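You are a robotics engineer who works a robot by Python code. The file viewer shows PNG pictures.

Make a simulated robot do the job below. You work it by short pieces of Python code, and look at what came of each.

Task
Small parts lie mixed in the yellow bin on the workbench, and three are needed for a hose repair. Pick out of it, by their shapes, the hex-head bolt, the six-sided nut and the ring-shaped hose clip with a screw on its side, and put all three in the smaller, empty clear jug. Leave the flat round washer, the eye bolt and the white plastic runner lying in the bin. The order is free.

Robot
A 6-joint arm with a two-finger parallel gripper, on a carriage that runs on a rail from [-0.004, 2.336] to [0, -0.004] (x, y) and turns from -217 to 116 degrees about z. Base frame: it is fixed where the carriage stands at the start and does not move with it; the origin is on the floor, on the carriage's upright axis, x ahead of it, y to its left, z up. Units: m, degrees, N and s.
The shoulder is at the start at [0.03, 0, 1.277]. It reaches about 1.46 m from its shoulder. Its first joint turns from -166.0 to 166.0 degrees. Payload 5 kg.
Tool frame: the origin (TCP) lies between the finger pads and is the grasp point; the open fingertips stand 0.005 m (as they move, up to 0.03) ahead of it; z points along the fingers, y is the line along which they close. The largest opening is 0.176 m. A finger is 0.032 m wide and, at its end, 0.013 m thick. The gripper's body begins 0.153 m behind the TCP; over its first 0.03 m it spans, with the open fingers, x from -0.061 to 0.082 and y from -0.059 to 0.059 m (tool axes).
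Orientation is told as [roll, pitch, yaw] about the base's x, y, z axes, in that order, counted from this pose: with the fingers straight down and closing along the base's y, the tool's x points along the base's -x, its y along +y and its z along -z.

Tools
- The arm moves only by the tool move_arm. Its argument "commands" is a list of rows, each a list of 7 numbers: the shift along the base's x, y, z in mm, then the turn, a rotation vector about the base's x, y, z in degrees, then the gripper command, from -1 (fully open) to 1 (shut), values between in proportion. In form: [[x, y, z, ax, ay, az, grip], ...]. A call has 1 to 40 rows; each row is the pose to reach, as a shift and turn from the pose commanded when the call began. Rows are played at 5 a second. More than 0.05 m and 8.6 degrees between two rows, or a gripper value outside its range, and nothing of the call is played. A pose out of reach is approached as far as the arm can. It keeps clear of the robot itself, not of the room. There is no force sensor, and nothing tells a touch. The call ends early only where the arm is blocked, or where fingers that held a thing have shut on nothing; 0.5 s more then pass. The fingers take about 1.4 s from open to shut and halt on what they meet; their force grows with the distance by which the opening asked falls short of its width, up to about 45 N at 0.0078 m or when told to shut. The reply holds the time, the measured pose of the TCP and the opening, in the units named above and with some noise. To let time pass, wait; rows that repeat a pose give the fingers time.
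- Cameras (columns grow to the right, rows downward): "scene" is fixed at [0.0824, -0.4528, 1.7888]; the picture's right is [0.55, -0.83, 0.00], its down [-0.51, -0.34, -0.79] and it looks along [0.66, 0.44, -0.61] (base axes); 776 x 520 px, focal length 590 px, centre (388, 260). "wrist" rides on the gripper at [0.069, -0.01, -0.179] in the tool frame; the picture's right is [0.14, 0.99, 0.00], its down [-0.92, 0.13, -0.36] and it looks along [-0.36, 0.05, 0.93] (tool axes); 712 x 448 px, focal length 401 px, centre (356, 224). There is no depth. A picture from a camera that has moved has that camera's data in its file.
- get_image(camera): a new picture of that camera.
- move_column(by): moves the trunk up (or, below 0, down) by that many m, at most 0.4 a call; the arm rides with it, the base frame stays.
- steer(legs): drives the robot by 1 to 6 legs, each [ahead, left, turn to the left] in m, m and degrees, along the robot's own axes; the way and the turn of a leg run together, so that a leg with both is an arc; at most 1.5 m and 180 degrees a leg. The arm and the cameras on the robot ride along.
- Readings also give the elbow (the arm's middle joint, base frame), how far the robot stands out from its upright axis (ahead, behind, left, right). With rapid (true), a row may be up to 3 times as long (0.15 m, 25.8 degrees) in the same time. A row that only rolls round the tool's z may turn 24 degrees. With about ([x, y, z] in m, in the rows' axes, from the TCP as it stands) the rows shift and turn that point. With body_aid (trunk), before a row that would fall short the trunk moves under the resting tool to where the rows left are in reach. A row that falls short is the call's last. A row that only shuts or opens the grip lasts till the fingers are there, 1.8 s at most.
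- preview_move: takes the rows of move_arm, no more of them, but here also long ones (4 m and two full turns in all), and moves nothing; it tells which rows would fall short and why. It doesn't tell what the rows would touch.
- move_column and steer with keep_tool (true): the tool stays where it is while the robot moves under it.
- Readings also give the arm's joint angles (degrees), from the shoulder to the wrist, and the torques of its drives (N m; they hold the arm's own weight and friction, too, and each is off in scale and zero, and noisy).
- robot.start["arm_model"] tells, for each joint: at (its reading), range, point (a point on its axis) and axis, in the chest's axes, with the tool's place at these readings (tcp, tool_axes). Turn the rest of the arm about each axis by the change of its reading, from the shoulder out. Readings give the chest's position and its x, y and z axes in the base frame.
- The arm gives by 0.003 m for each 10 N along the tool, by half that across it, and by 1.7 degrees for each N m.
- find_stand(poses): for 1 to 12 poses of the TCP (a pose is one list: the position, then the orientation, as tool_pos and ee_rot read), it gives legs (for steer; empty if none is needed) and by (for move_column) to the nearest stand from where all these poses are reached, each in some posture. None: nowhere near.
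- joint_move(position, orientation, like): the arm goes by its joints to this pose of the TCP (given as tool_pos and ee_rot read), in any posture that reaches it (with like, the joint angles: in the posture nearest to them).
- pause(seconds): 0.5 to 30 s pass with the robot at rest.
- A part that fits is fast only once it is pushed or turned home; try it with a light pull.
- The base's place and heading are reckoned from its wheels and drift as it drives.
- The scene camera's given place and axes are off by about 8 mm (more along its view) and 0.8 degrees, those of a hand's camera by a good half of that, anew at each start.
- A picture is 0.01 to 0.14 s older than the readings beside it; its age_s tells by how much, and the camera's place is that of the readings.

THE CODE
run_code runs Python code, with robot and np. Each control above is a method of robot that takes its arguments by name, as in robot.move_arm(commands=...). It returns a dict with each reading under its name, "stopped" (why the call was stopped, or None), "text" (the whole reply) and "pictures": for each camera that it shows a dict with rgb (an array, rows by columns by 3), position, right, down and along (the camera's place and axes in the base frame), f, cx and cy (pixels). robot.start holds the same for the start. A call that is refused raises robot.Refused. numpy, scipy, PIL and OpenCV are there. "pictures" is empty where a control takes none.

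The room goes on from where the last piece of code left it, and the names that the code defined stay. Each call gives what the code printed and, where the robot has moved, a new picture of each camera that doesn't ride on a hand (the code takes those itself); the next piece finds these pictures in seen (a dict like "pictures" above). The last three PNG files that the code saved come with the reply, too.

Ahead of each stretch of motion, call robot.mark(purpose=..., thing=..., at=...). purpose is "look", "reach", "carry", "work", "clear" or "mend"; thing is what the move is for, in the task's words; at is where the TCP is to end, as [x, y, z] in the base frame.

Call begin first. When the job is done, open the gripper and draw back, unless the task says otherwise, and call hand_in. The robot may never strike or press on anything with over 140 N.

Request:
begin()

```text
The code runs in /workdir/runs/start0.
clock: 0.0
tool_pos: [0.4793, -0.4755, 1.2928]
ee_rot: [0.0, 0.0, 0.0]
grip_width: 0.1759
joint angles: [46.7, 19.0, 0.0, 108.4, 0.0, 52.6, -46.7]
joint torques: [-0.93, -43.19, 4.85, -15.88, 0.15, -0.15, 0.14]
elbow: [0.2037, -0.1829, 1.8728]
trunk travel left (down, up): [-0.244, 0.106]
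robot x, y, heading: [0.0003, 0.0004, 0.1]
stands out: [0.55, 0.247, 2.566, 0.596]
chest position: [-0.0005, 0.0, 1.2763]
chest axes: [[1.0, 0.0, 0.0], [0.0, 1.0, 0.0], [0.0, 0.0, 1.0]]
at 0 s; pictures: scene
```

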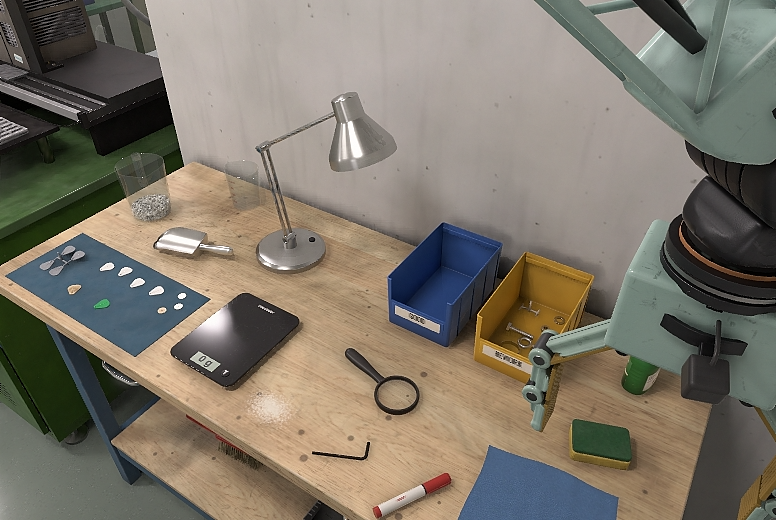

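```python
from PIL import Image
import json
print({k:v for k,v in robot.start.items() if k not in('pictures',)})
def save(p,name,crop=None,scale=1):
    im=Image.fromarray(np.asarray(p['rgb']).astype(np.uint8))
    if crop: im=im.crop(crop)
    if scale!=1: im=im.resize((int(im.width*scale),int(im.height*scale)),Image.LANCZOS)
    im.save(name)
s=robot.get_image(camera='scene')['pictures']['scene']
w=robot.get_image(camera='wrist')['pictures']['wrist']
print({k:v for k,v in s.items() if k!='rgb'});print({k:v for k,v in w.items() if k!='rgb'})
save(s,'a.png',(440,230,640,400),5)
save(s,'b.png',(90,80,410,290),3)
save(w,'c.png',None,1.5)
```

```text
{'stopped': None, 'text': 'clock: 0.0\ntool_pos: [0.4793, -0.4755, 1.2928]\nee_rot: [0.0, 0.0, 0.0]\ngrip_width: 0.1759\njoint angles: [46.7, 19.0, 0.0, 108.4, 0.0, 52.6, -46.7]\njoint torques: [-0.93, -43.19, 4.85, -15.88, 0.15, -0.15, 0.14]\nelbow: [0.2037, -0.1829, 1.8728]\ntrunk travel left (down, up): [-0.244, 0.106]\nrobot x, y, heading: [0.0003, 0.0004, 0.1]\nstands out: [0.55, 0.247, 2.566, 0.596]\nchest position: [-0.0005, 0.0, 1.2763]\nchest axes: [[1.0, 0.0, 0.0], [0.0, 1.0, 0.0], [0.0, 0.0, 1.0]]', 'clock': 0.0, 'tool_pos': [0.4793, -0.4755, 1.2928], 'ee_rot': [0.0, 0.0, 0.0], 'grip_width': 0.1759, 'joint angles': [46.7, 19.0, 0.0, 108.4, 0.0, 52.6, -46.7], 'joint torques': [-0.93, -43.19, 4.85, -15.88, 0.15, -0.15, 0.14], 'elbow': [0.2037, -0.1829, 1.8728], 'trunk travel left (down, up)': [-0.244, 0.106], 'robot x, y, heading': [0.0003, 0.0004, 0.1], 'stands out': [0.55, 0.247, 2.566, 0.596], 'chest position': [-0.0005, 0.0, 1.2763], 'chest axes': [[1.0, 0.0, 0.0], [0.0, 1.0, 0.0], [0.0, 0.0, 1.0]], 'arm_model': {'at': [46.68, 18.96, 0.0, 108.42, 0.0, 52.62, -46.67], 'range': [[-164.0, 164.0], [-84.0, 118.0], [0.0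, 0.0], [2.0, 147.0], [-164.0, 164.0], [-115.0, 115.0], [-172.0, 172.0]], 'point': [[0.03, 0.0, -0.178], [0.03, 0.0, 0.0], [0.0734, -0.0461, 0.1843], [0.204, -0.1845, 0.5997], [0.3048, -0.2914, 0.5441], [0.4792, -0.4763, 0.3499], [0.4792, -0.4763, 0.2799]], 'axis': [[0.0, 0.0, -1.0], [0.7275, 0.6861, 0.0], [0.0, 0.0, 0.0], [0.7275, 0.6861, 0.0], [0.5452, -0.5781, -0.6071], [0.7275, 0.6861, -0.0001], [0.0, 0.0, -1.0]], 'slides': [False, False, False, False, False, False, False], 'tcp': [0.4792, -0.4763, 0.0169], 'tool_axes': [[-1.0, 0.0, 0.0], [0.0, 1.0, 0.0], [0.0, 0.0, -1.0]]}}
{'position': array([ 0.0824, -0.4528,  1.7888]), 'right': array([ 0.5507, -0.8347,  0.    ]), 'down': array([-0.5102, -0.3367, -0.7914]), 'along': array([ 0.6606,  0.4358, -0.6113]), 'f': 590.5, 'cx': 388.0, 'cy': 260.0, 'age_s': 0.12}
{'position': array([ 0.4107, -0.4865,  1.4731]), 'right': array([-0.1377,  0.9905, -0.0012]), 'down': array([0.9226, 0.1287, 0.3636]), 'along': array([ 0.3603,  0.0488, -0.9315]), 'f': 401.2, 'cx': 356.0, 'cy': 224.0, 'age_s': 0.101}
at 0 s; pictures: a.png, b.png, c.png
```

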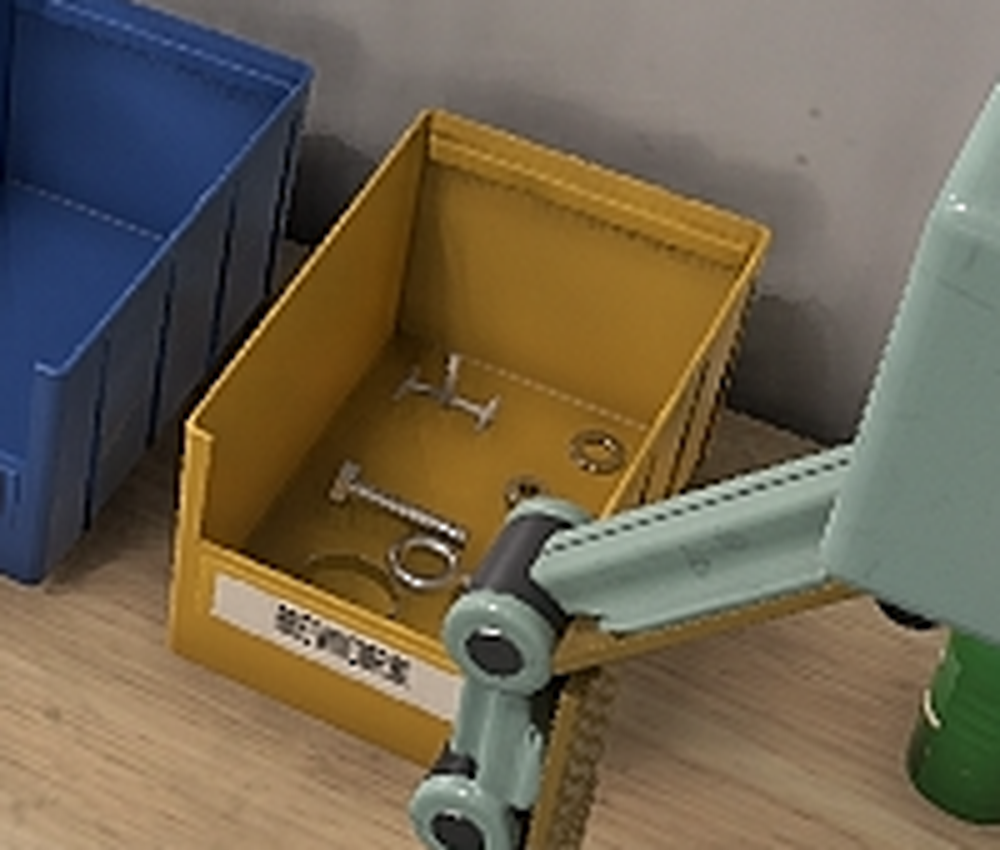

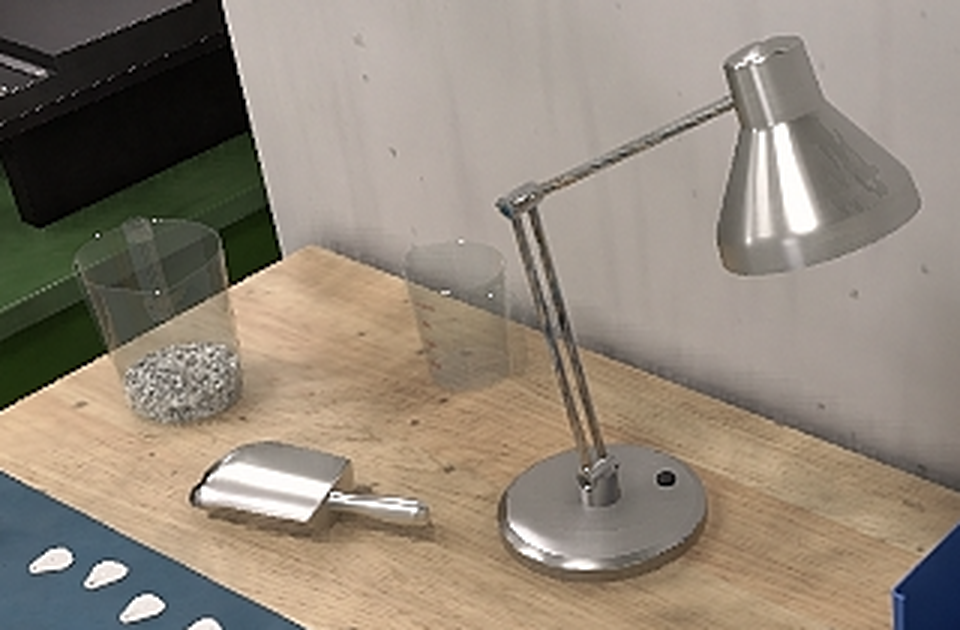

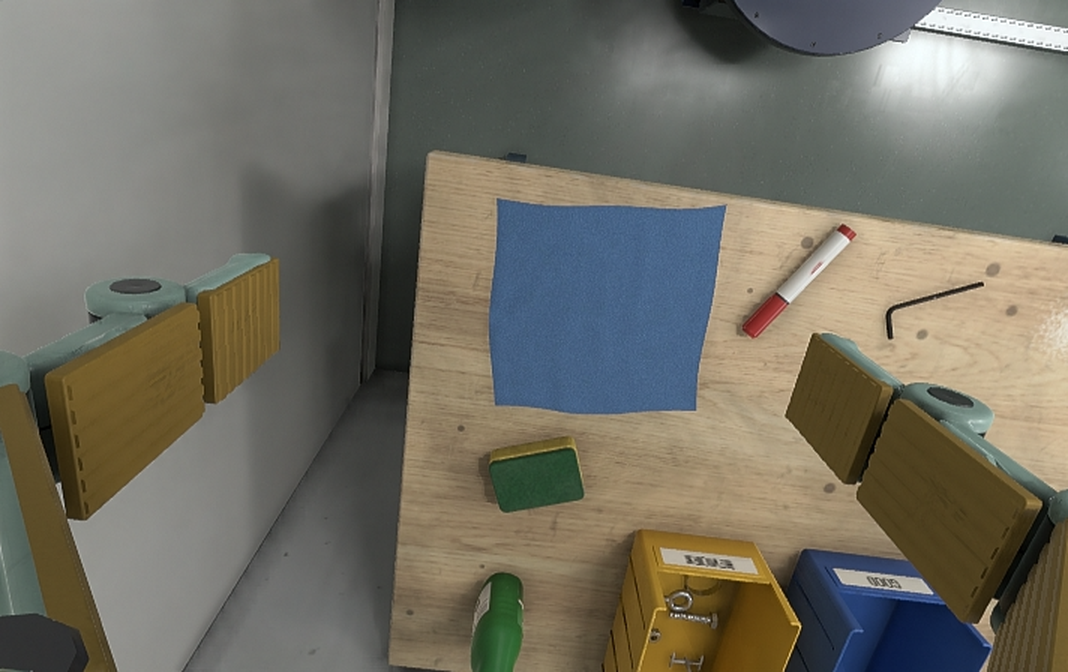

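```python
def ray(p,u,v):
    d=np.array(p['along'])+np.array(p['right'])*(u-p['cx'])/p['f']+np.array(p['down'])*(v-p['cy'])/p['f']
    return np.array(p['position'],float),d/np.linalg.norm(d)
def onz(p,u,v,z):
    o,d=ray(p,u,v); return o+d*(z-o[2])/d[2]
def tri(obs):
    A=np.zeros((3,3));b=np.zeros(3);R=[ray(*o) for o in obs]
    for o,d in R:
        M=np.eye(3)-np.outer(d,d);A+=M;b+=M@o
    x=np.linalg.solve(A,b)
    return x.round(4),[round(float(np.linalg.norm(np.cross(x-o,d))),4) for o,d in R]
def proj(p,X):
    d=np.array(X)-p['position'];z=d@p['along']
    return np.array([p['cx']+p['f']*(d@p['right'])/z,p['cy']+p['f']*(d@p['down'])/z])
s0,w0=s,w
save(w,'c.png',(380,330,600,448),5)
save(s,'a.png',(290,380,660,520),3)
save(w,'b.png',(300,120,680,350),3)
```

```text
at 0 s; pictures: c.png, a.png, b.png
```

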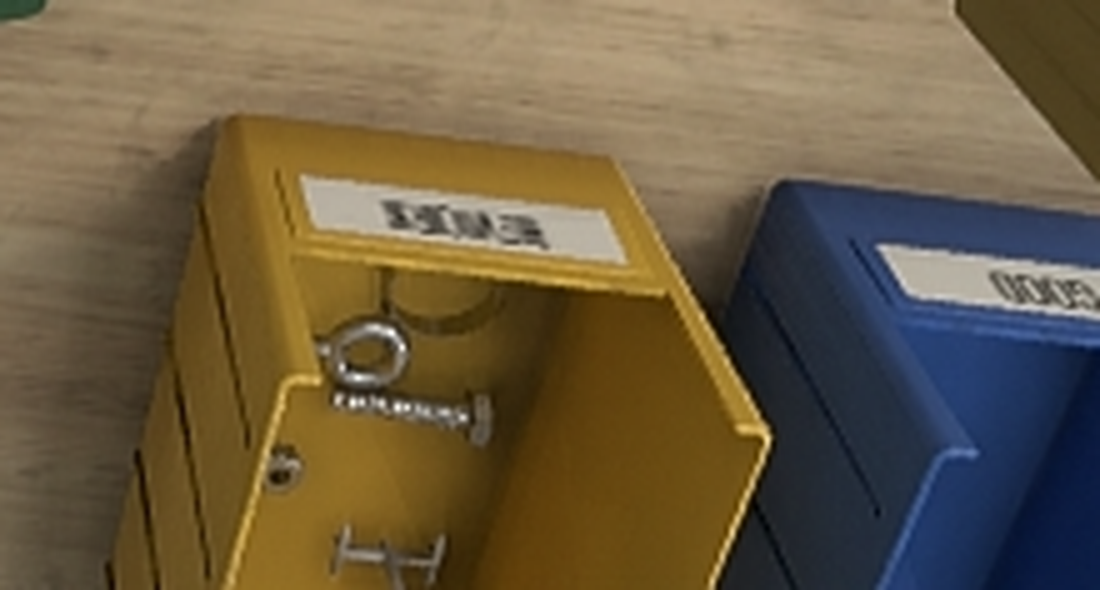

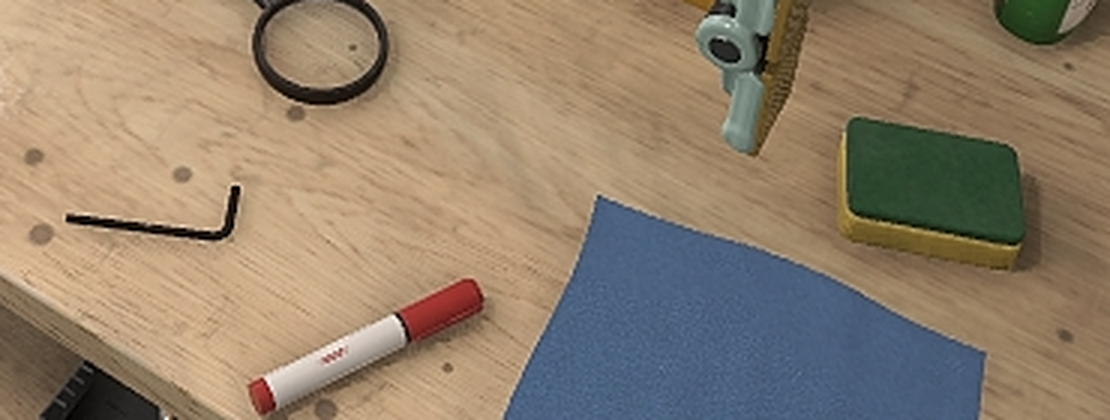

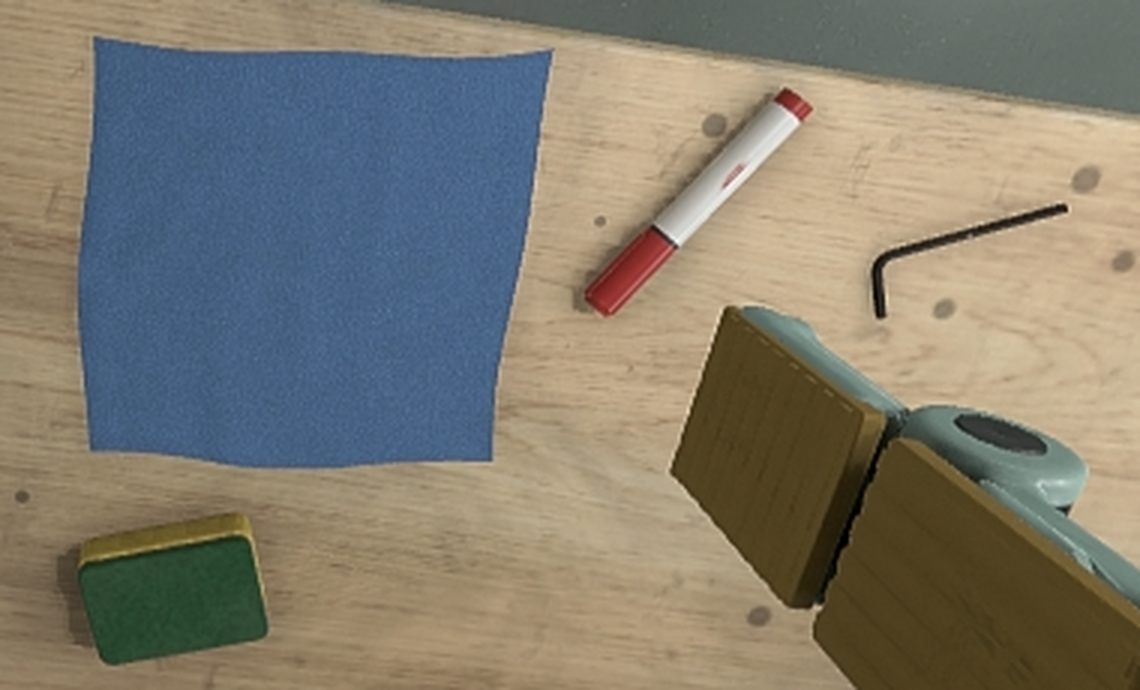

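```python
SA=lambda x,y:(s0,290+x/3,380+y/3)
WB=lambda x,y:(w0,300+x/3,120+y/3)
WC=lambda x,y:(w0,380+x/5,330+y/5)
SB=lambda x,y:(s0,440+x/5,230+y/5)
pairs={'k1':(SA(41,234),WB(1086,179)),'k2':(SA(34,157),WB(1123,261)),'k3':(SA(182,174),WB(944,308)),'k4':(SA(447,368),WB(600,221)),'k5':(SA(325,409),WB(714,125)),
'c1':(SA(598,196),WB(492,460)),'c2':(SA(986,353),WB(91,450)),'k6':(SA(1065,336),WB(22,497)),
'binFLtop':(SB(190,425),WC(768,432)),'binFLbot':(SB(172,645),WC(612,158)),'bolthead':(SB(345,482),WC(482,418)),'boltend':(SB(465,538),WC(334,401)),'eye':(SB(422,561),WC(367,353)),'runner':(SB(447,398),WC(390,557)),'nut':(SB(524,492),WC(282,468))}
for k,v in pairs.items(): print(k,tri(v))
```

```text
k1 (array([0.5081, 0.0055, 0.8729]), [0.0042, 0.0042])
k2 (array([0.5486, 0.0454, 0.8701]), [0.0042, 0.0042])
k3 (array([ 0.5873, -0.0391,  0.8717]), [0.0048, 0.0048])
k4 (array([ 0.5622, -0.2386,  0.8812]), [0.0047, 0.0047])
k5 (array([ 0.5058, -0.1955,  0.8811]), [0.0047, 0.0047])
c1 (array([ 0.7086, -0.259 ,  0.8768]), [0.0056, 0.0056])
c2 (array([ 0.7042, -0.4816,  0.925 ]), [0.0049, 0.0049])
k6 (array([ 0.7275, -0.5129,  0.9387]), [0.005, 0.005])
binFLtop (array([ 0.898 , -0.1276,  0.9813]), [0.0042, 0.0042])
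binFLbot (array([ 0.9006, -0.1322,  0.8515]), [0.0063, 0.0063])
bolthead (array([ 1.039 , -0.1491,  0.847 ]), [0.0045, 0.0045])
boltend (array([ 1.0586, -0.2026,  0.8255]), [0.0037, 0.0037])
eye (array([ 1.0379, -0.1913,  0.82  ]), [0.0051, 0.0051])
runner (array([ 1.1477, -0.1569,  0.8212]), [0.0033, 0.0033])
nut (array([ 1.1167, -0.2099,  0.81  ]), [0.0047, 0.0047])
at 0 s; pictures: none, as the robot has not moved
```

```python
for z in (0.85,0.87,0.90):
  print(z)
  for k,(u,v) in {'tblBackL':(195,162),'tblBack2':(410,243),'tblFrontL':(0,266),'jug':(246,203),'bigjug':(151,210),'lampbase':(291,252),'binFL':(474.4,359),'blueFR':(447,346),'bottle':(638,385),'binBLin':(520,297)}.items():
    print('  ',k,onz(s0,u,v,z).round(3))
  print('  w: binFL',onz(*WC(612,158),z).round(3),'binFR',onz(*WC(228,117),z).round(3),'tblFR',onz(w0,428/1.5,152/1.5,z).round(3),'tblBR',onz(w0,390/1.5,664/1.5,z).round(3))
o,d=ray(s0,363,155)
for t in (1.0,1.1,1.2,1.3,1.4): print((o+d*t).round(3))
print(robot.find_stand(poses=[[0.97,-0.2,0.92,0,0,-90],[1.04,0.8,1.06,0,0,-90]]))
print(robot.preview_move(commands=[[490,280,-170,0,0,-90,0.5],[530,280,-380,0,0,-90,0.5]])['text'])
```

```text
0.85
   tblBackL [1.188 1.043 0.85 ]
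   tblBack2 [1.192 0.208 0.85 ]
   tblFrontL [0.527 1.034 0.85 ]
   jug [1.096 0.721 0.85 ]
   bigjug [0.915 0.926 0.85 ]
   lampbase [0.984 0.45  0.85 ]
   binFL [ 0.91  -0.128  0.85 ]
   blueFR [ 0.911 -0.061  0.85 ]
   bottle [ 1.03  -0.439  0.85 ]
   binBLin [ 1.15  -0.129  0.85 ]
  w: binFL [ 0.894 -0.136  0.85 ] binFR [ 0.896 -0.286  0.85 ] tblFR [ 0.472 -0.585  0.85 ] tblBR [ 1.172 -0.587  0.85 ]
0.87
   tblBackL [1.165 1.011 0.87 ]
   tblBack2 [1.169 0.194 0.87 ]
   tblFrontL [0.518 1.002 0.87 ]
   jug [1.074 0.696 0.87 ]
   bigjug [0.897 0.897 0.87 ]
   lampbase [0.965 0.431 0.87 ]
   binFL [ 0.892 -0.135  0.87 ]
   blueFR [ 0.893 -0.069  0.87 ]
   bottle [ 1.009 -0.44   0.87 ]
   binBLin [ 1.127 -0.136  0.87 ]
  w: binFL [ 0.879 -0.147  0.87 ] binFR [ 0.88  -0.292  0.87 ] tblFR [ 0.47  -0.582  0.87 ] tblBR [ 1.148 -0.584  0.87 ]
0.9
   tblBackL [1.129 0.963 0.9  ]
   tblBack2 [1.133 0.173 0.9  ]
   tblFrontL [0.504 0.955 0.9  ]
   jug [1.042 0.659 0.9  ]
   bigjug [0.871 0.852 0.9  ]
   lampbase [0.936 0.402 0.9  ]
   binFL [ 0.866 -0.146  0.9  ]
   blueFR [ 0.867 -0.082  0.9  ]
   bottle [ 0.979 -0.44   0.9  ]
   binBLin [ 1.093 -0.146  0.9  ]
  w: binFL [ 0.855 -0.164  0.9  ] binFR [ 0.857 -0.302  0.9  ] tblFR [ 0.467 -0.577  0.9  ] tblBR [ 1.111 -0.579  0.9  ]
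[0.799 0.07  1.326]
[0.87  0.122 1.28 ]
[0.942 0.174 1.233]
[1.013 0.226 1.187]
[1.085 0.278 1.141]
{'stopped': None, 'text': 'legs: None\nby: None', 'legs': None, 'by': None, 'pictures': {}}
every row is in reach
at 0 s; pictures: scene
```

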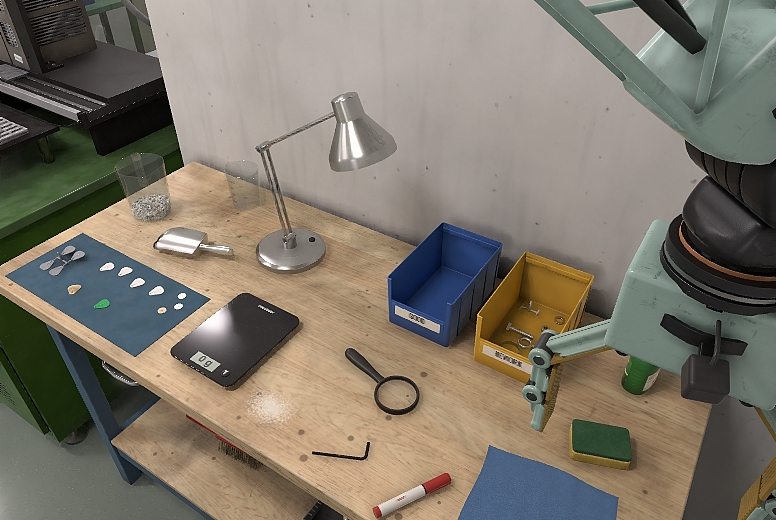

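```python
from scipy.spatial.transform import Rotation as Rot
from scipy.interpolate import CubicSpline
R0=np.diag([-1.,1.,-1.])
cmd={'p':np.array([0.4793,-0.4757,1.2930]),'R':Rot.identity(),'g':-1.0}
def g_of(wd): return float(np.clip(1-2*wd/0.176,-1,1))
def E(r,p,y): return Rot.from_euler('xyz',[r,p,y],degrees=True)
def show(r):
    print({k:r.get(k) for k in ('stopped','clock','tool_pos','ee_rot','grip_width','joint angles','joint torques','robot x, y, heading','chest position')})
def mkrows(p,R=None,g=None,step=0.04,astep=7.5,nmin=1,ease=True):
    p=np.array(p,float); R=cmd['R'] if R is None else R; g=cmd['g'] if g is None else g
    dp=p-cmd['p']; rv=(R*cmd['R'].inv()).as_rotvec(degrees=True)
    n=max(nmin,int(np.ceil(max(np.linalg.norm(dp)/step,np.linalg.norm(rv)/astep))))
    wts=np.ones(n)
    if ease and n>=3: wts=np.r_[0.5,np.ones(n-1),0.5]
    ss=np.cumsum(wts)/wts.sum()
    return [[*(dp*t*1000),*(rv*t),cmd['g']+(g-cmd['g'])*t] for t in ss],p,R,g
def go(p,R=None,g=None,**k):
    rows,p,R,g=mkrows(p,R,g,**k)
    r=robot.move_arm(commands=[[float(x) for x in row] for row in rows])
    cmd.update(p=p,R=R,g=g); show(r)
    if r['stopped']: print(r['text'])
    return r
shots=[]
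def wshot():
    r=robot.get_image(camera='wrist'); p=r['pictures']['wrist']; shots.append(p); return p
robot.mark(purpose='reach',thing='hex-head bolt in the yellow bin',at=[0.99,-0.2,1.06])
r=go([0.86,-0.25,1.22],E(0,0,-65),g_of(0.06))
w1=wshot(); save(w1,'a.png',None,1.5); print({k:v for k,v in w1.items() if k!='rgb'}); print(list(r['pictures']))
```

```text
{'stopped': None, 'clock': 3.1, 'tool_pos': [0.8603, -0.2498, 1.2204], 'ee_rot': [-0.9, 0.1, -65.1], 'grip_width': 0.0605, 'joint angles': [16.6, 38.9, 0.0, 81.7, -0.5, 60.0, 48.7], 'joint torques': [-1.78, -65.02, 4.48, -17.2, 0.02, 0.19, 0.24], 'robot x, y, heading': [0.0003, 0.0004, 0.1], 'chest position': [-0.0004, -0.0002, 1.2763]}
{'position': array([ 0.8253, -0.1923,  1.3996]), 'right': array([ 0.8393,  0.5435, -0.0132]), 'down': array([ 0.5111, -0.7806,  0.3598]), 'along': array([ 0.1853, -0.3087, -0.9329]), 'f': 401.2, 'cx': 356.0, 'cy': 224.0, 'age_s': 0.095}
[]
at 3 s; pictures: scene, a.png
```

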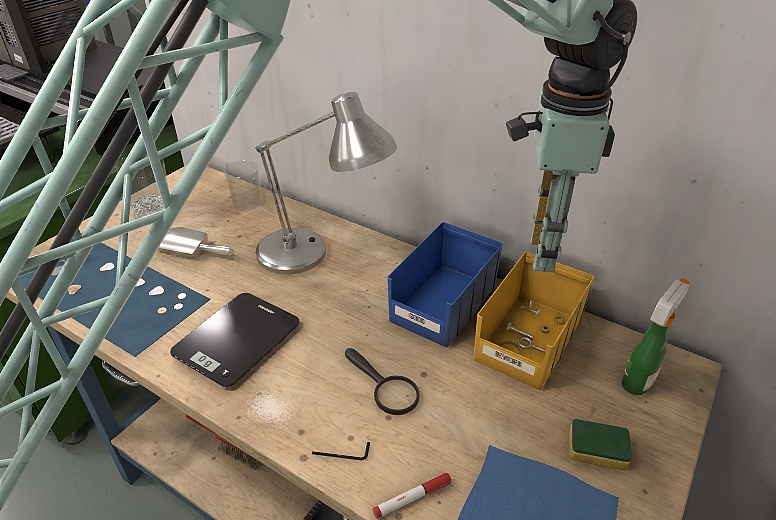

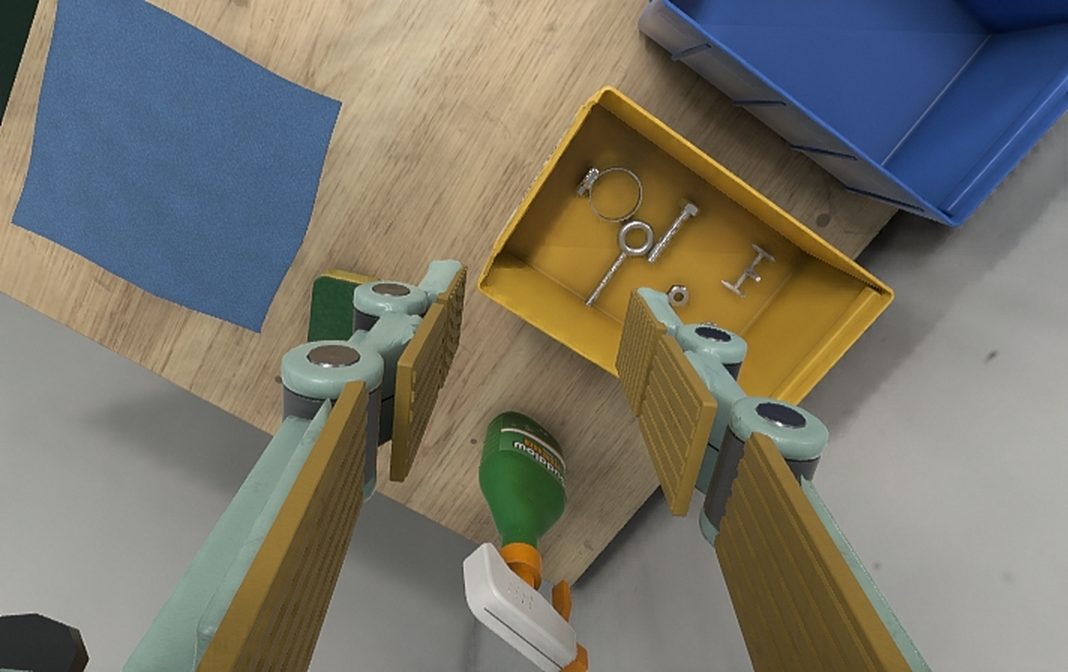

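```python
s1=seen['scene']
save(w1,'a.png',(360,90,540,230),6)
save(s1,'b.png',(470,240,610,400),6)
save(s1,'c.png',(480,40,650,290),4)
```

```text
at 3 s; pictures: a.png, b.png, c.png
```

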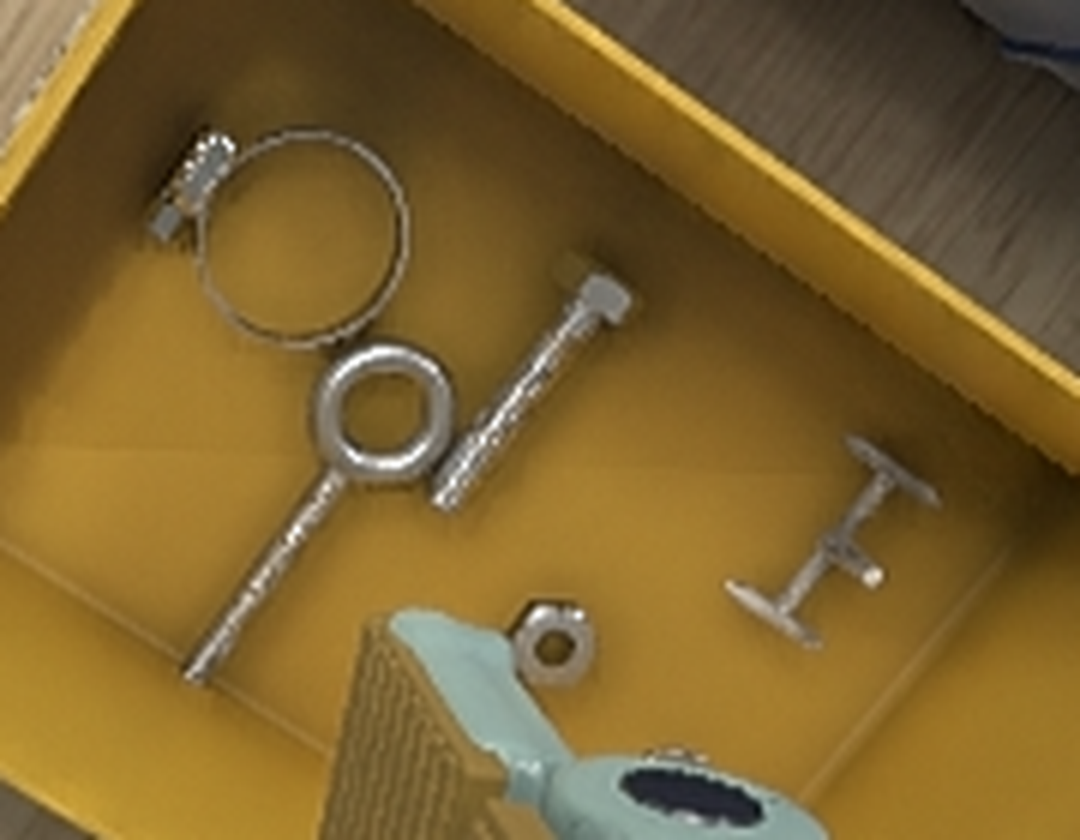

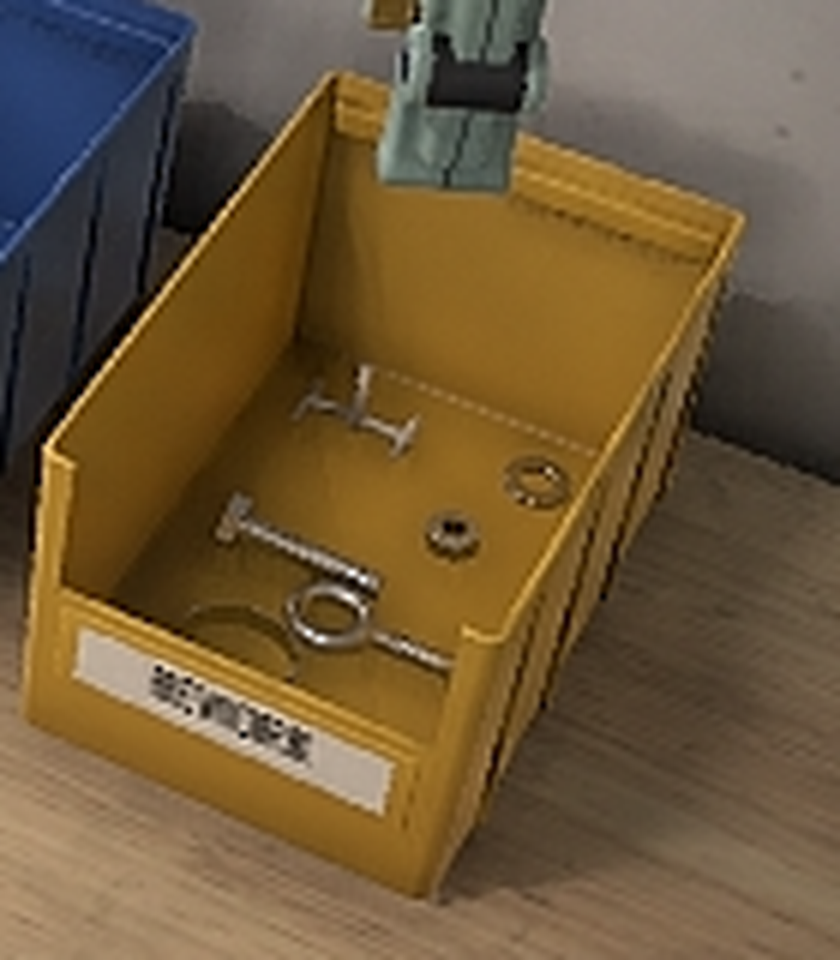

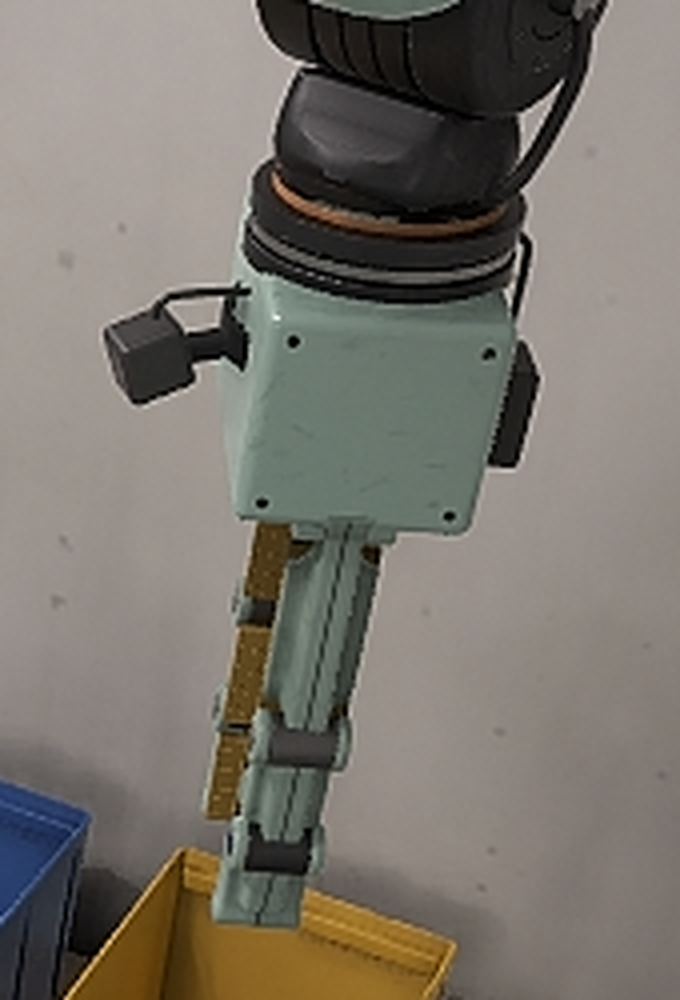

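```python
W1=lambda x,y:(w1,360+x/6,90+y/6)
W1f=lambda x,y:(w1,x/1.5,y/1.5)
S1=lambda x,y:(s1,470+x/6,240+y/6)
P={'c1':(WB(492,460),W1f(342,102)),'c2':(WB(91,450),W1f(261,333)),'c3':(WB(94,37),W1f(12,222)),
'eye':(WC(367,353),W1(384,412)),'nut':(WC(282,468),W1(553,645)),'boltend':(WC(334,401),W1(441,502)),'runner':(WC(390,557),W1(836,545)),'FLtop':(WC(768,432),W1f(607,87)),'FRtop':(WC(287,380),W1f(479,287))}
for k,v in P.items(): print(k,tri(v))
for k,(x,y) in {'clipC':(303,238),'clipL':(198,238),'clipR':(409,238),'screwA':(222,135),'screwB':(157,237),'eye':(384,412),'eyeR':(456,412),'eyeend':(192,680),'boltend':(441,504),'headtop':(604,270),'headunder':(585,305),'nut':(553,645),'runner':(836,545),'floorR1':(0,540),'floorR2':(320,750),'floorB1':(800,800),'floorB2':(1010,545)}.items():
    print(k,onz(*W1(x,y),0.858).round(4))
for k,(x,y) in {'FL':(607,87),'FR':(479,287),'BL':(893,293)}.items(): print(k,onz(*W1f(x,y),0.975).round(4))
```

```text
c1 (array([ 0.6932, -0.2743,  0.9012]), [0.0016, 0.0016])
c2 (array([ 0.7179, -0.4876,  0.8998]), [0.0016, 0.0016])
c3 (array([ 0.501 , -0.5111,  0.8988]), [0.0014, 0.0014])
eye (array([ 0.9447, -0.2355,  0.9117]), [0.0009, 0.0009])
nut (array([ 1.0029, -0.2553,  0.9129]), [0.0017, 0.0017])
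boltend (array([ 0.9646, -0.2439,  0.9156]), [0.0007, 0.0007])
runner (array([ 1.0375, -0.2065,  0.916 ]), [0.0012, 0.0012])
FLtop (array([ 0.8505, -0.1632,  1.0249]), [0.0017, 0.0017])
FRtop (array([ 0.8509, -0.3067,  1.0243]), [0.0009, 0.0009])
clipC [ 0.9205 -0.2196  0.858 ]
clipL [ 0.9011 -0.2322  0.858 ]
clipR [ 0.9401 -0.2068  0.858 ]
screwA [ 0.8929 -0.2113  0.858 ]
screwB [ 0.8934 -0.2369  0.858 ]
eye [ 0.9585 -0.2411  0.858 ]
eyeR [ 0.9721 -0.2322  0.858 ]
eyeend [ 0.9585 -0.3172  0.858 ]
boltend [ 0.9821 -0.2511  0.858 ]
headtop [ 0.9803 -0.189   0.858 ]
headunder [ 0.9816 -0.1973  0.858 ]
nut [ 1.0243 -0.2639  0.858 ]
runner [ 1.0639 -0.2092  0.858 ]
floorR1 [ 0.9019 -0.3135  0.858 ]
floorR2 [ 0.9941 -0.315   0.858 ]
floorB1 [ 1.0977 -0.2624  0.858 ]
floorB2 [ 1.0973 -0.1875  0.858 ]
FL [ 0.8549 -0.1609  0.975 ]
FR [ 0.8549 -0.3226  0.975 ]
BL [ 1.1106 -0.161   0.975 ]
at 3 s; pictures: none, as the robot has not moved
```

```python
r=go([0.965,-0.200,1.075],E(0,0,-90),g_of(0.034),step=0.035)
w2=wshot(); save(w2,'a.png',None,2); print({k:v for k,v in w2.items() if k!='rgb'})
r2=r
```

```text
{'stopped': None, 'clock': 5.3, 'tool_pos': [0.9636, -0.1998, 1.0745], 'ee_rot': [-0.2, 0.0, -89.9], 'grip_width': 0.0335, 'joint angles': [12.0, 52.5, 0.0, 71.9, -0.2, 55.8, 78.0], 'joint torques': [-0.83, -74.09, 4.81, -15.32, 0.19, -0.2, 0.21], 'robot x, y, heading': [0.0003, 0.0004, 0.1], 'chest position': [-0.0006, 0.0, 1.2763]}
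{'position': array([ 0.9551, -0.131 ,  1.2533]), 'right': array([ 0.9904,  0.1385, -0.0043]), 'down': array([ 0.1306, -0.9221,  0.3643]), 'along': array([ 0.0464, -0.3613, -0.9313]), 'f': 401.2, 'cx': 356.0, 'cy': 224.0, 'age_s': 0.118}
at 5 s; pictures: scene, a.png
```

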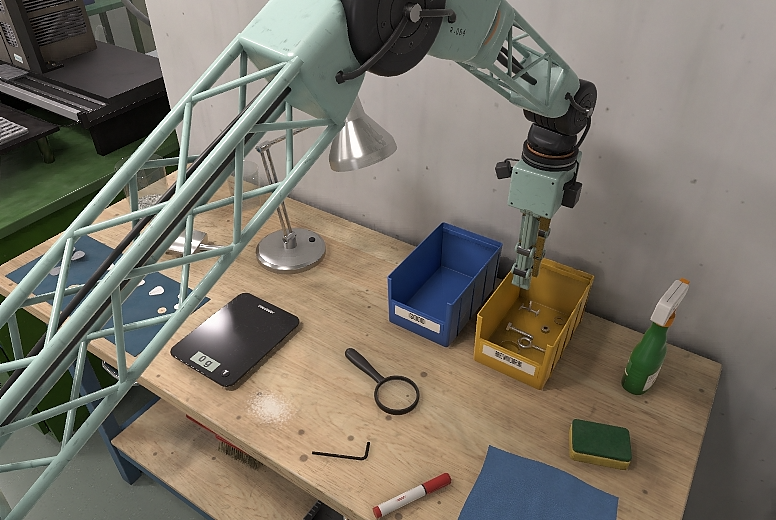

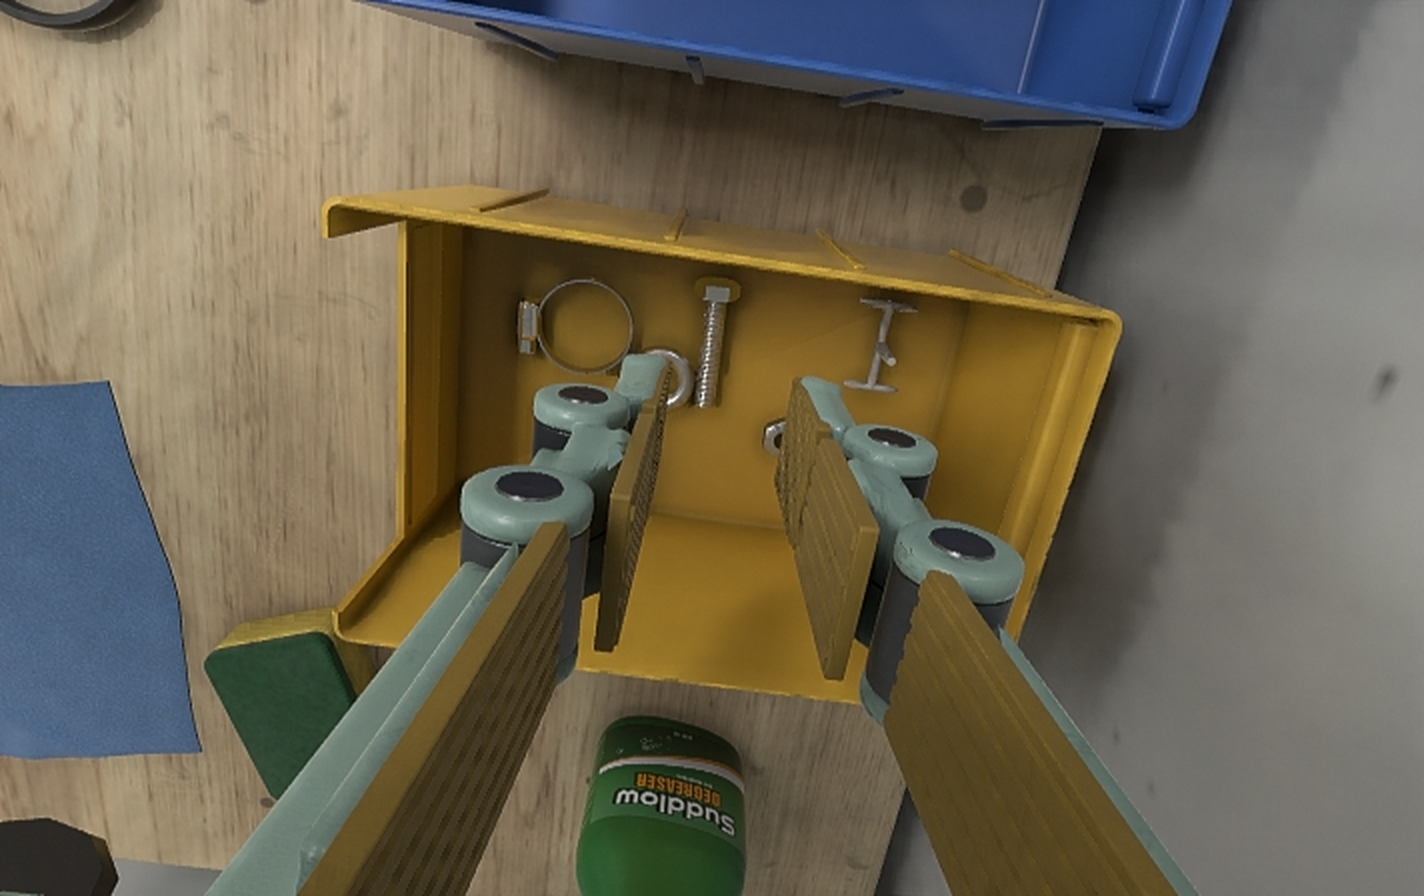

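```python
import cv2
s2=seen['scene']
def avgshot(cam='wrist',n=6):
    ps=[robot.get_image(camera=cam)['pictures'][cam] for _ in range(n)]
    p=dict(ps[0]); p['rgb']=np.mean([np.asarray(q['rgb'],float) for q in ps],0).round().astype(np.uint8)
    for k in('position','right','down','along'): p[k]=np.mean([q[k] for q in ps],0)
    p['sd']=np.std([q['position'] for q in ps],0)
    return p
w2=avgshot(); print({k:v for k,v in w2.items() if k!='rgb'})
def ortho(p,z,x0,x1,y0,y1,res):
    xs=np.arange(x0,x1,res); ys=np.arange(y1,y0,-res)
    X,Y=np.meshgrid(xs,ys); D=np.stack([X,Y,np.full_like(X,z)],-1)-p['position']
    zz=D@p['along']; u=p['cx']+p['f']*(D@p['right'])/zz-0.5; v=p['cy']+p['f']*(D@p['down'])/zz-0.5
    return cv2.remap(np.asarray(p['rgb']).astype(np.uint8),u.astype(np.float32),v.astype(np.float32),cv2.INTER_CUBIC)
O=[ortho(p,0.90,0.45,1.2,-0.62,0.05,0.0012) for p in (w0,w1,w2,s1)]
Image.fromarray(np.vstack([np.hstack(O[:2]),np.hstack(O[2:])])).save('a.png')
save(w2,'b.png',(240,120,480,280),5)
save(w1,'c.png',(270,160,470,280),6)
```

```text
{'position': array([ 0.9551, -0.131 ,  1.2533]), 'right': array([ 0.9904,  0.1385, -0.0043]), 'down': array([ 0.1306, -0.9221,  0.3643]), 'along': array([ 0.0464, -0.3613, -0.9313]), 'f': 401.2, 'cx': 356.0, 'cy': 224.0, 'age_s': 0.118, 'sd': array([0., 0., 0.])}
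at 5 s; pictures: a.png, b.png, c.png
```

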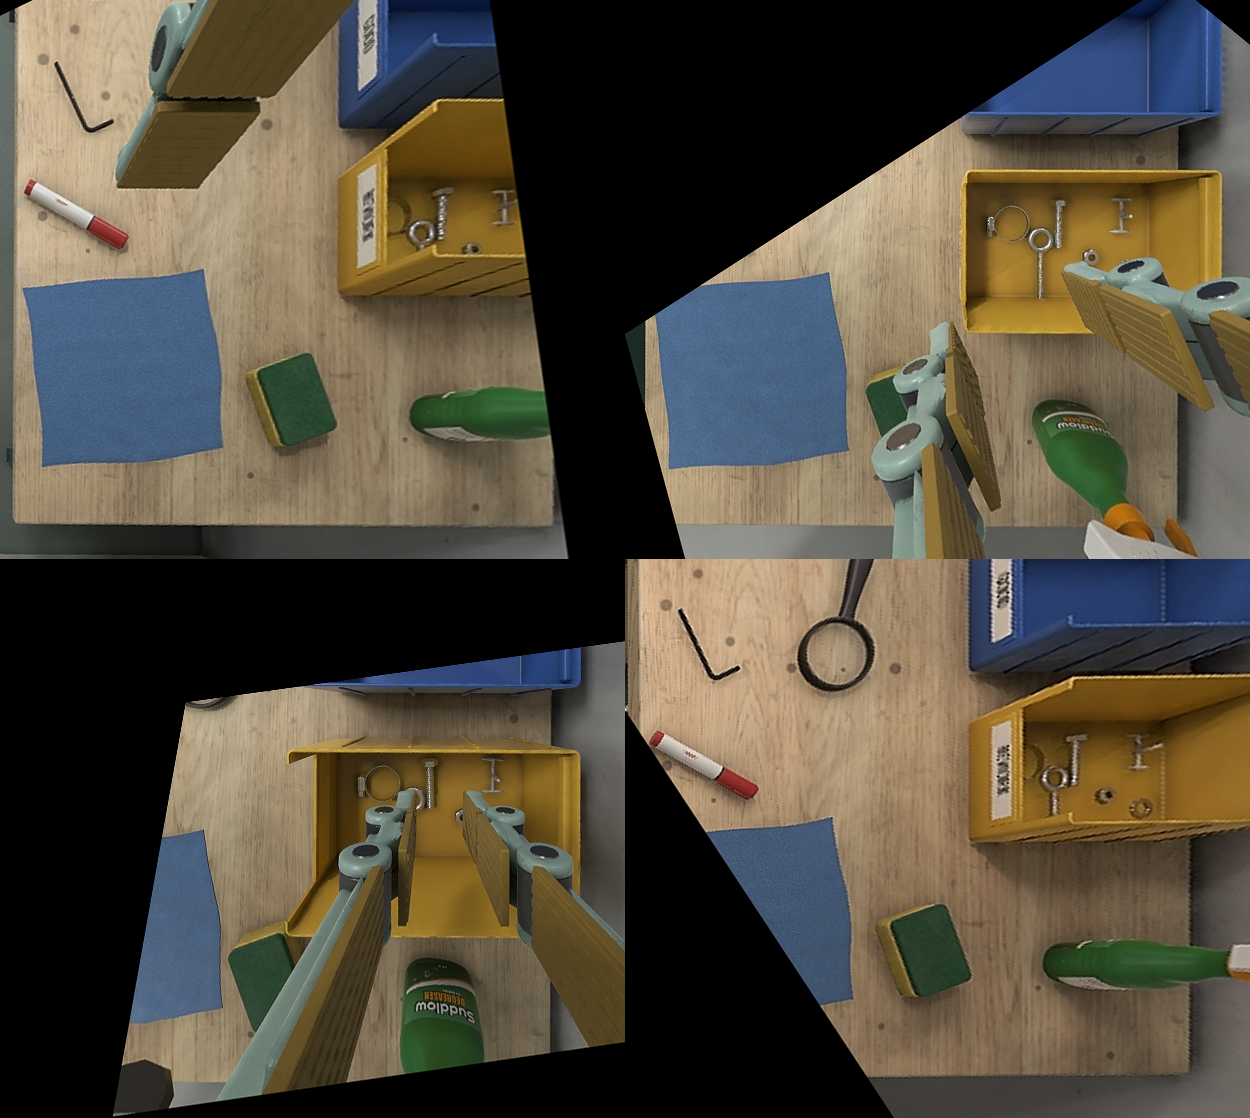

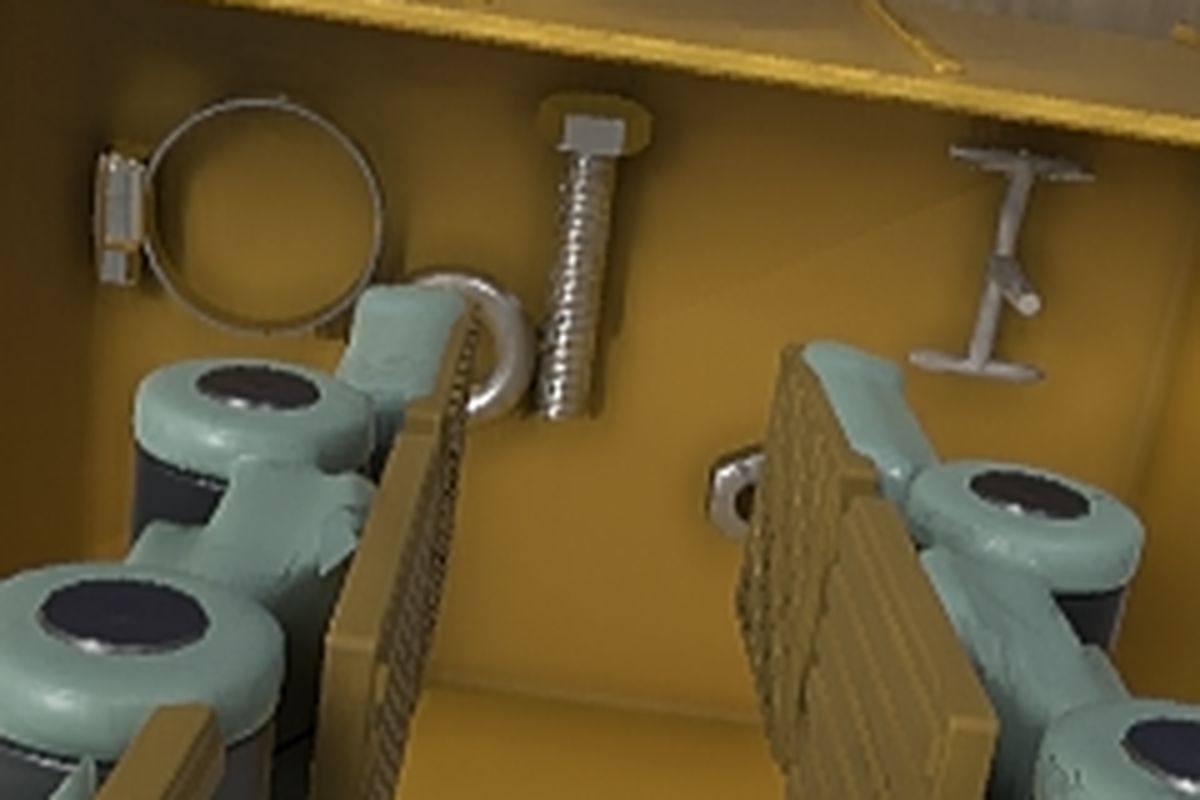

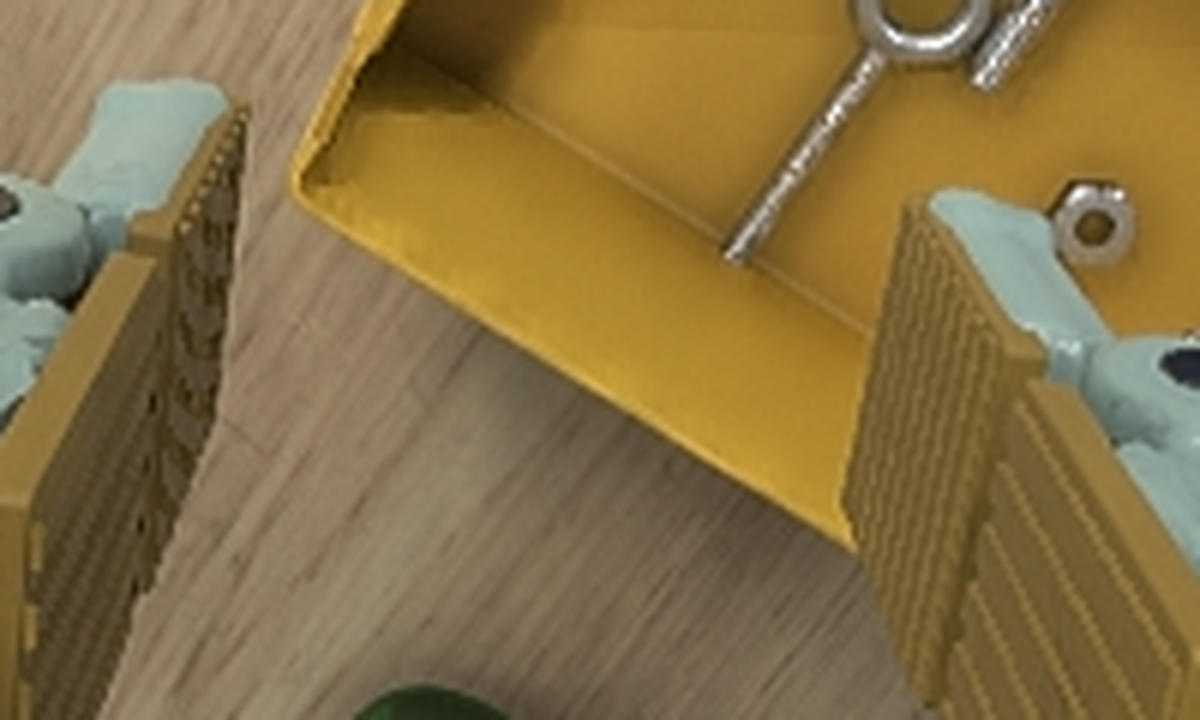

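```python
from scipy.optimize import least_squares
# tool pose from nominal camera
def camR(p): 
    M=np.stack([p['right'],p['down'],p['along']],1); U,_,Vt=np.linalg.svd(M); return U@Vt
Rtc=R0.T@camR(w0)
print(Rtc.round(4), R0.T@(w0['position']-np.array([0.4793,-0.4758,1.293])))
for p,rr in ((w1,([0.8603, -0.2498, 1.2204],[-0.9,0.1,-65.1])),(w2,(r2['tool_pos'],r2['ee_rot']))):
    Rt=E(*rr[1]).as_matrix()@R0; print((Rt.T@camR(p)).round(4),Rt.T@(p['position']-np.array(rr[0])))
# table-plane matches by patch correlation on ortho views
def matches(pa,pb,box,res=0.001,hw=22,sr=22,z=0.90,thr=0.8,stride=35):
    x0,x1,y0,y1=box
    A=ortho(pa,z,*box,res);B=ortho(pb,z,*box,res)
    def prep(I):
        h=cv2.cvtColor(I,cv2.COLOR_RGB2HSV).astype(int)
        m=((h[...,0]>8)&(h[...,0]<25)&(h[...,1]>40)&(h[...,1]<125)&(h[...,2]>60))
        g=cv2.cvtColor(I,cv2.COLOR_RGB2GRAY).astype(np.float32)
        return cv2.GaussianBlur(g,(0,0),1.3)-cv2.GaussianBlur(g,(0,0),6),cv2.erode(m.astype(np.uint8),np.ones((9,9)))
    a,ma=prep(A);b,mb=prep(B);out=[]
    for i in range(hw+sr,a.shape[0]-hw-sr,stride):
        for j in range(hw+sr,a.shape[1]-hw-sr,stride):
            if ma[i-hw:i+hw+1,j-hw:j+hw+1].mean()<0.99 or mb[i-hw:i+hw+1,j-hw:j+hw+1].mean()<0.9: continue
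            c=cv2.matchTemplate(b[i-hw-sr:i+hw+sr+1,j-hw-sr:j+hw+sr+1],a[i-hw:i+hw+1,j-hw:j+hw+1],cv2.TM_CCOEFF_NORMED)
            _,mx,_,(u,v)=cv2.minMaxLoc(c)
            if mx<thr or not(0<u<2*sr and 0<v<2*sr): continue
            du=0.5*(c[v,u-1]-c[v,u+1])/(c[v,u-1]-2*c[v,u]+c[v,u+1]);dv=0.5*(c[v-1,u]-c[v+1,u])/(c[v-1,u]-2*c[v,u]+c[v+1,u])
            Xa=[x0+j*res,y1-i*res,z];Xb=[x0+(j+u+du-sr)*res,y1-(i+v+dv-sr)*res,z]
            out.append(((pa,*proj(pa,Xa)),(pb,*proj(pb,Xb)),np.array(Xa),np.array(Xb)-Xa))
    return out
box=(0.45,1.2,-0.62,0.1)
M=[]
for n,(a,b) in {'01':(w0,w1),'02':(w0,w2),'12':(w1,w2),'0s':(w0,s1),'1s':(w1,s1),'2s':(w2,s1)}.items():
    m=matches(a,b,box,thr=0.72,stride=25); print(n,len(m),np.median([k[3] for k in m],0).round(4) if m else None,np.std([k[3] for k in m],0).round(4) if m else None); M+=m
```

```text
[[ 0.1377 -0.9226 -0.3603]
 [ 0.9905  0.1287  0.0489]
 [ 0.0013 -0.3636  0.9316]] [ 0.0686 -0.0107 -0.1801]
[[ 0.1396 -0.9226 -0.3597]
 [ 0.9902  0.1293  0.0527]
 [-0.0021 -0.3635  0.9316]] [ 0.06720395 -0.01034896 -0.1789425 ]
[[ 1.368e-01 -9.223e-01 -3.614e-01]
 [ 9.906e-01  1.277e-01  4.910e-02]
 [ 9.000e-04 -3.647e-01  9.311e-01]] [ 0.06881473 -0.00900399 -0.17876966]
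01 44 [ 0.0008 -0.0033  0.    ] [0.0009 0.0007 0.    ]
02 31 [ 0.0006 -0.0018  0.    ] [0.0004 0.0008 0.    ]
12 22 [-0.0004  0.0019  0.    ] [0.0005 0.0002 0.    ]
0s 117 [0.0062 0.0143 0.    ] [0.004  0.0023 0.    ]
1s 27 [0.0048 0.0182 0.    ] [0.0016 0.0013 0.    ]
2s 27 [0.0044 0.0166 0.    ] [0.0013 0.0018 0.    ]
at 5 s; pictures: none, as the robot has not moved
```

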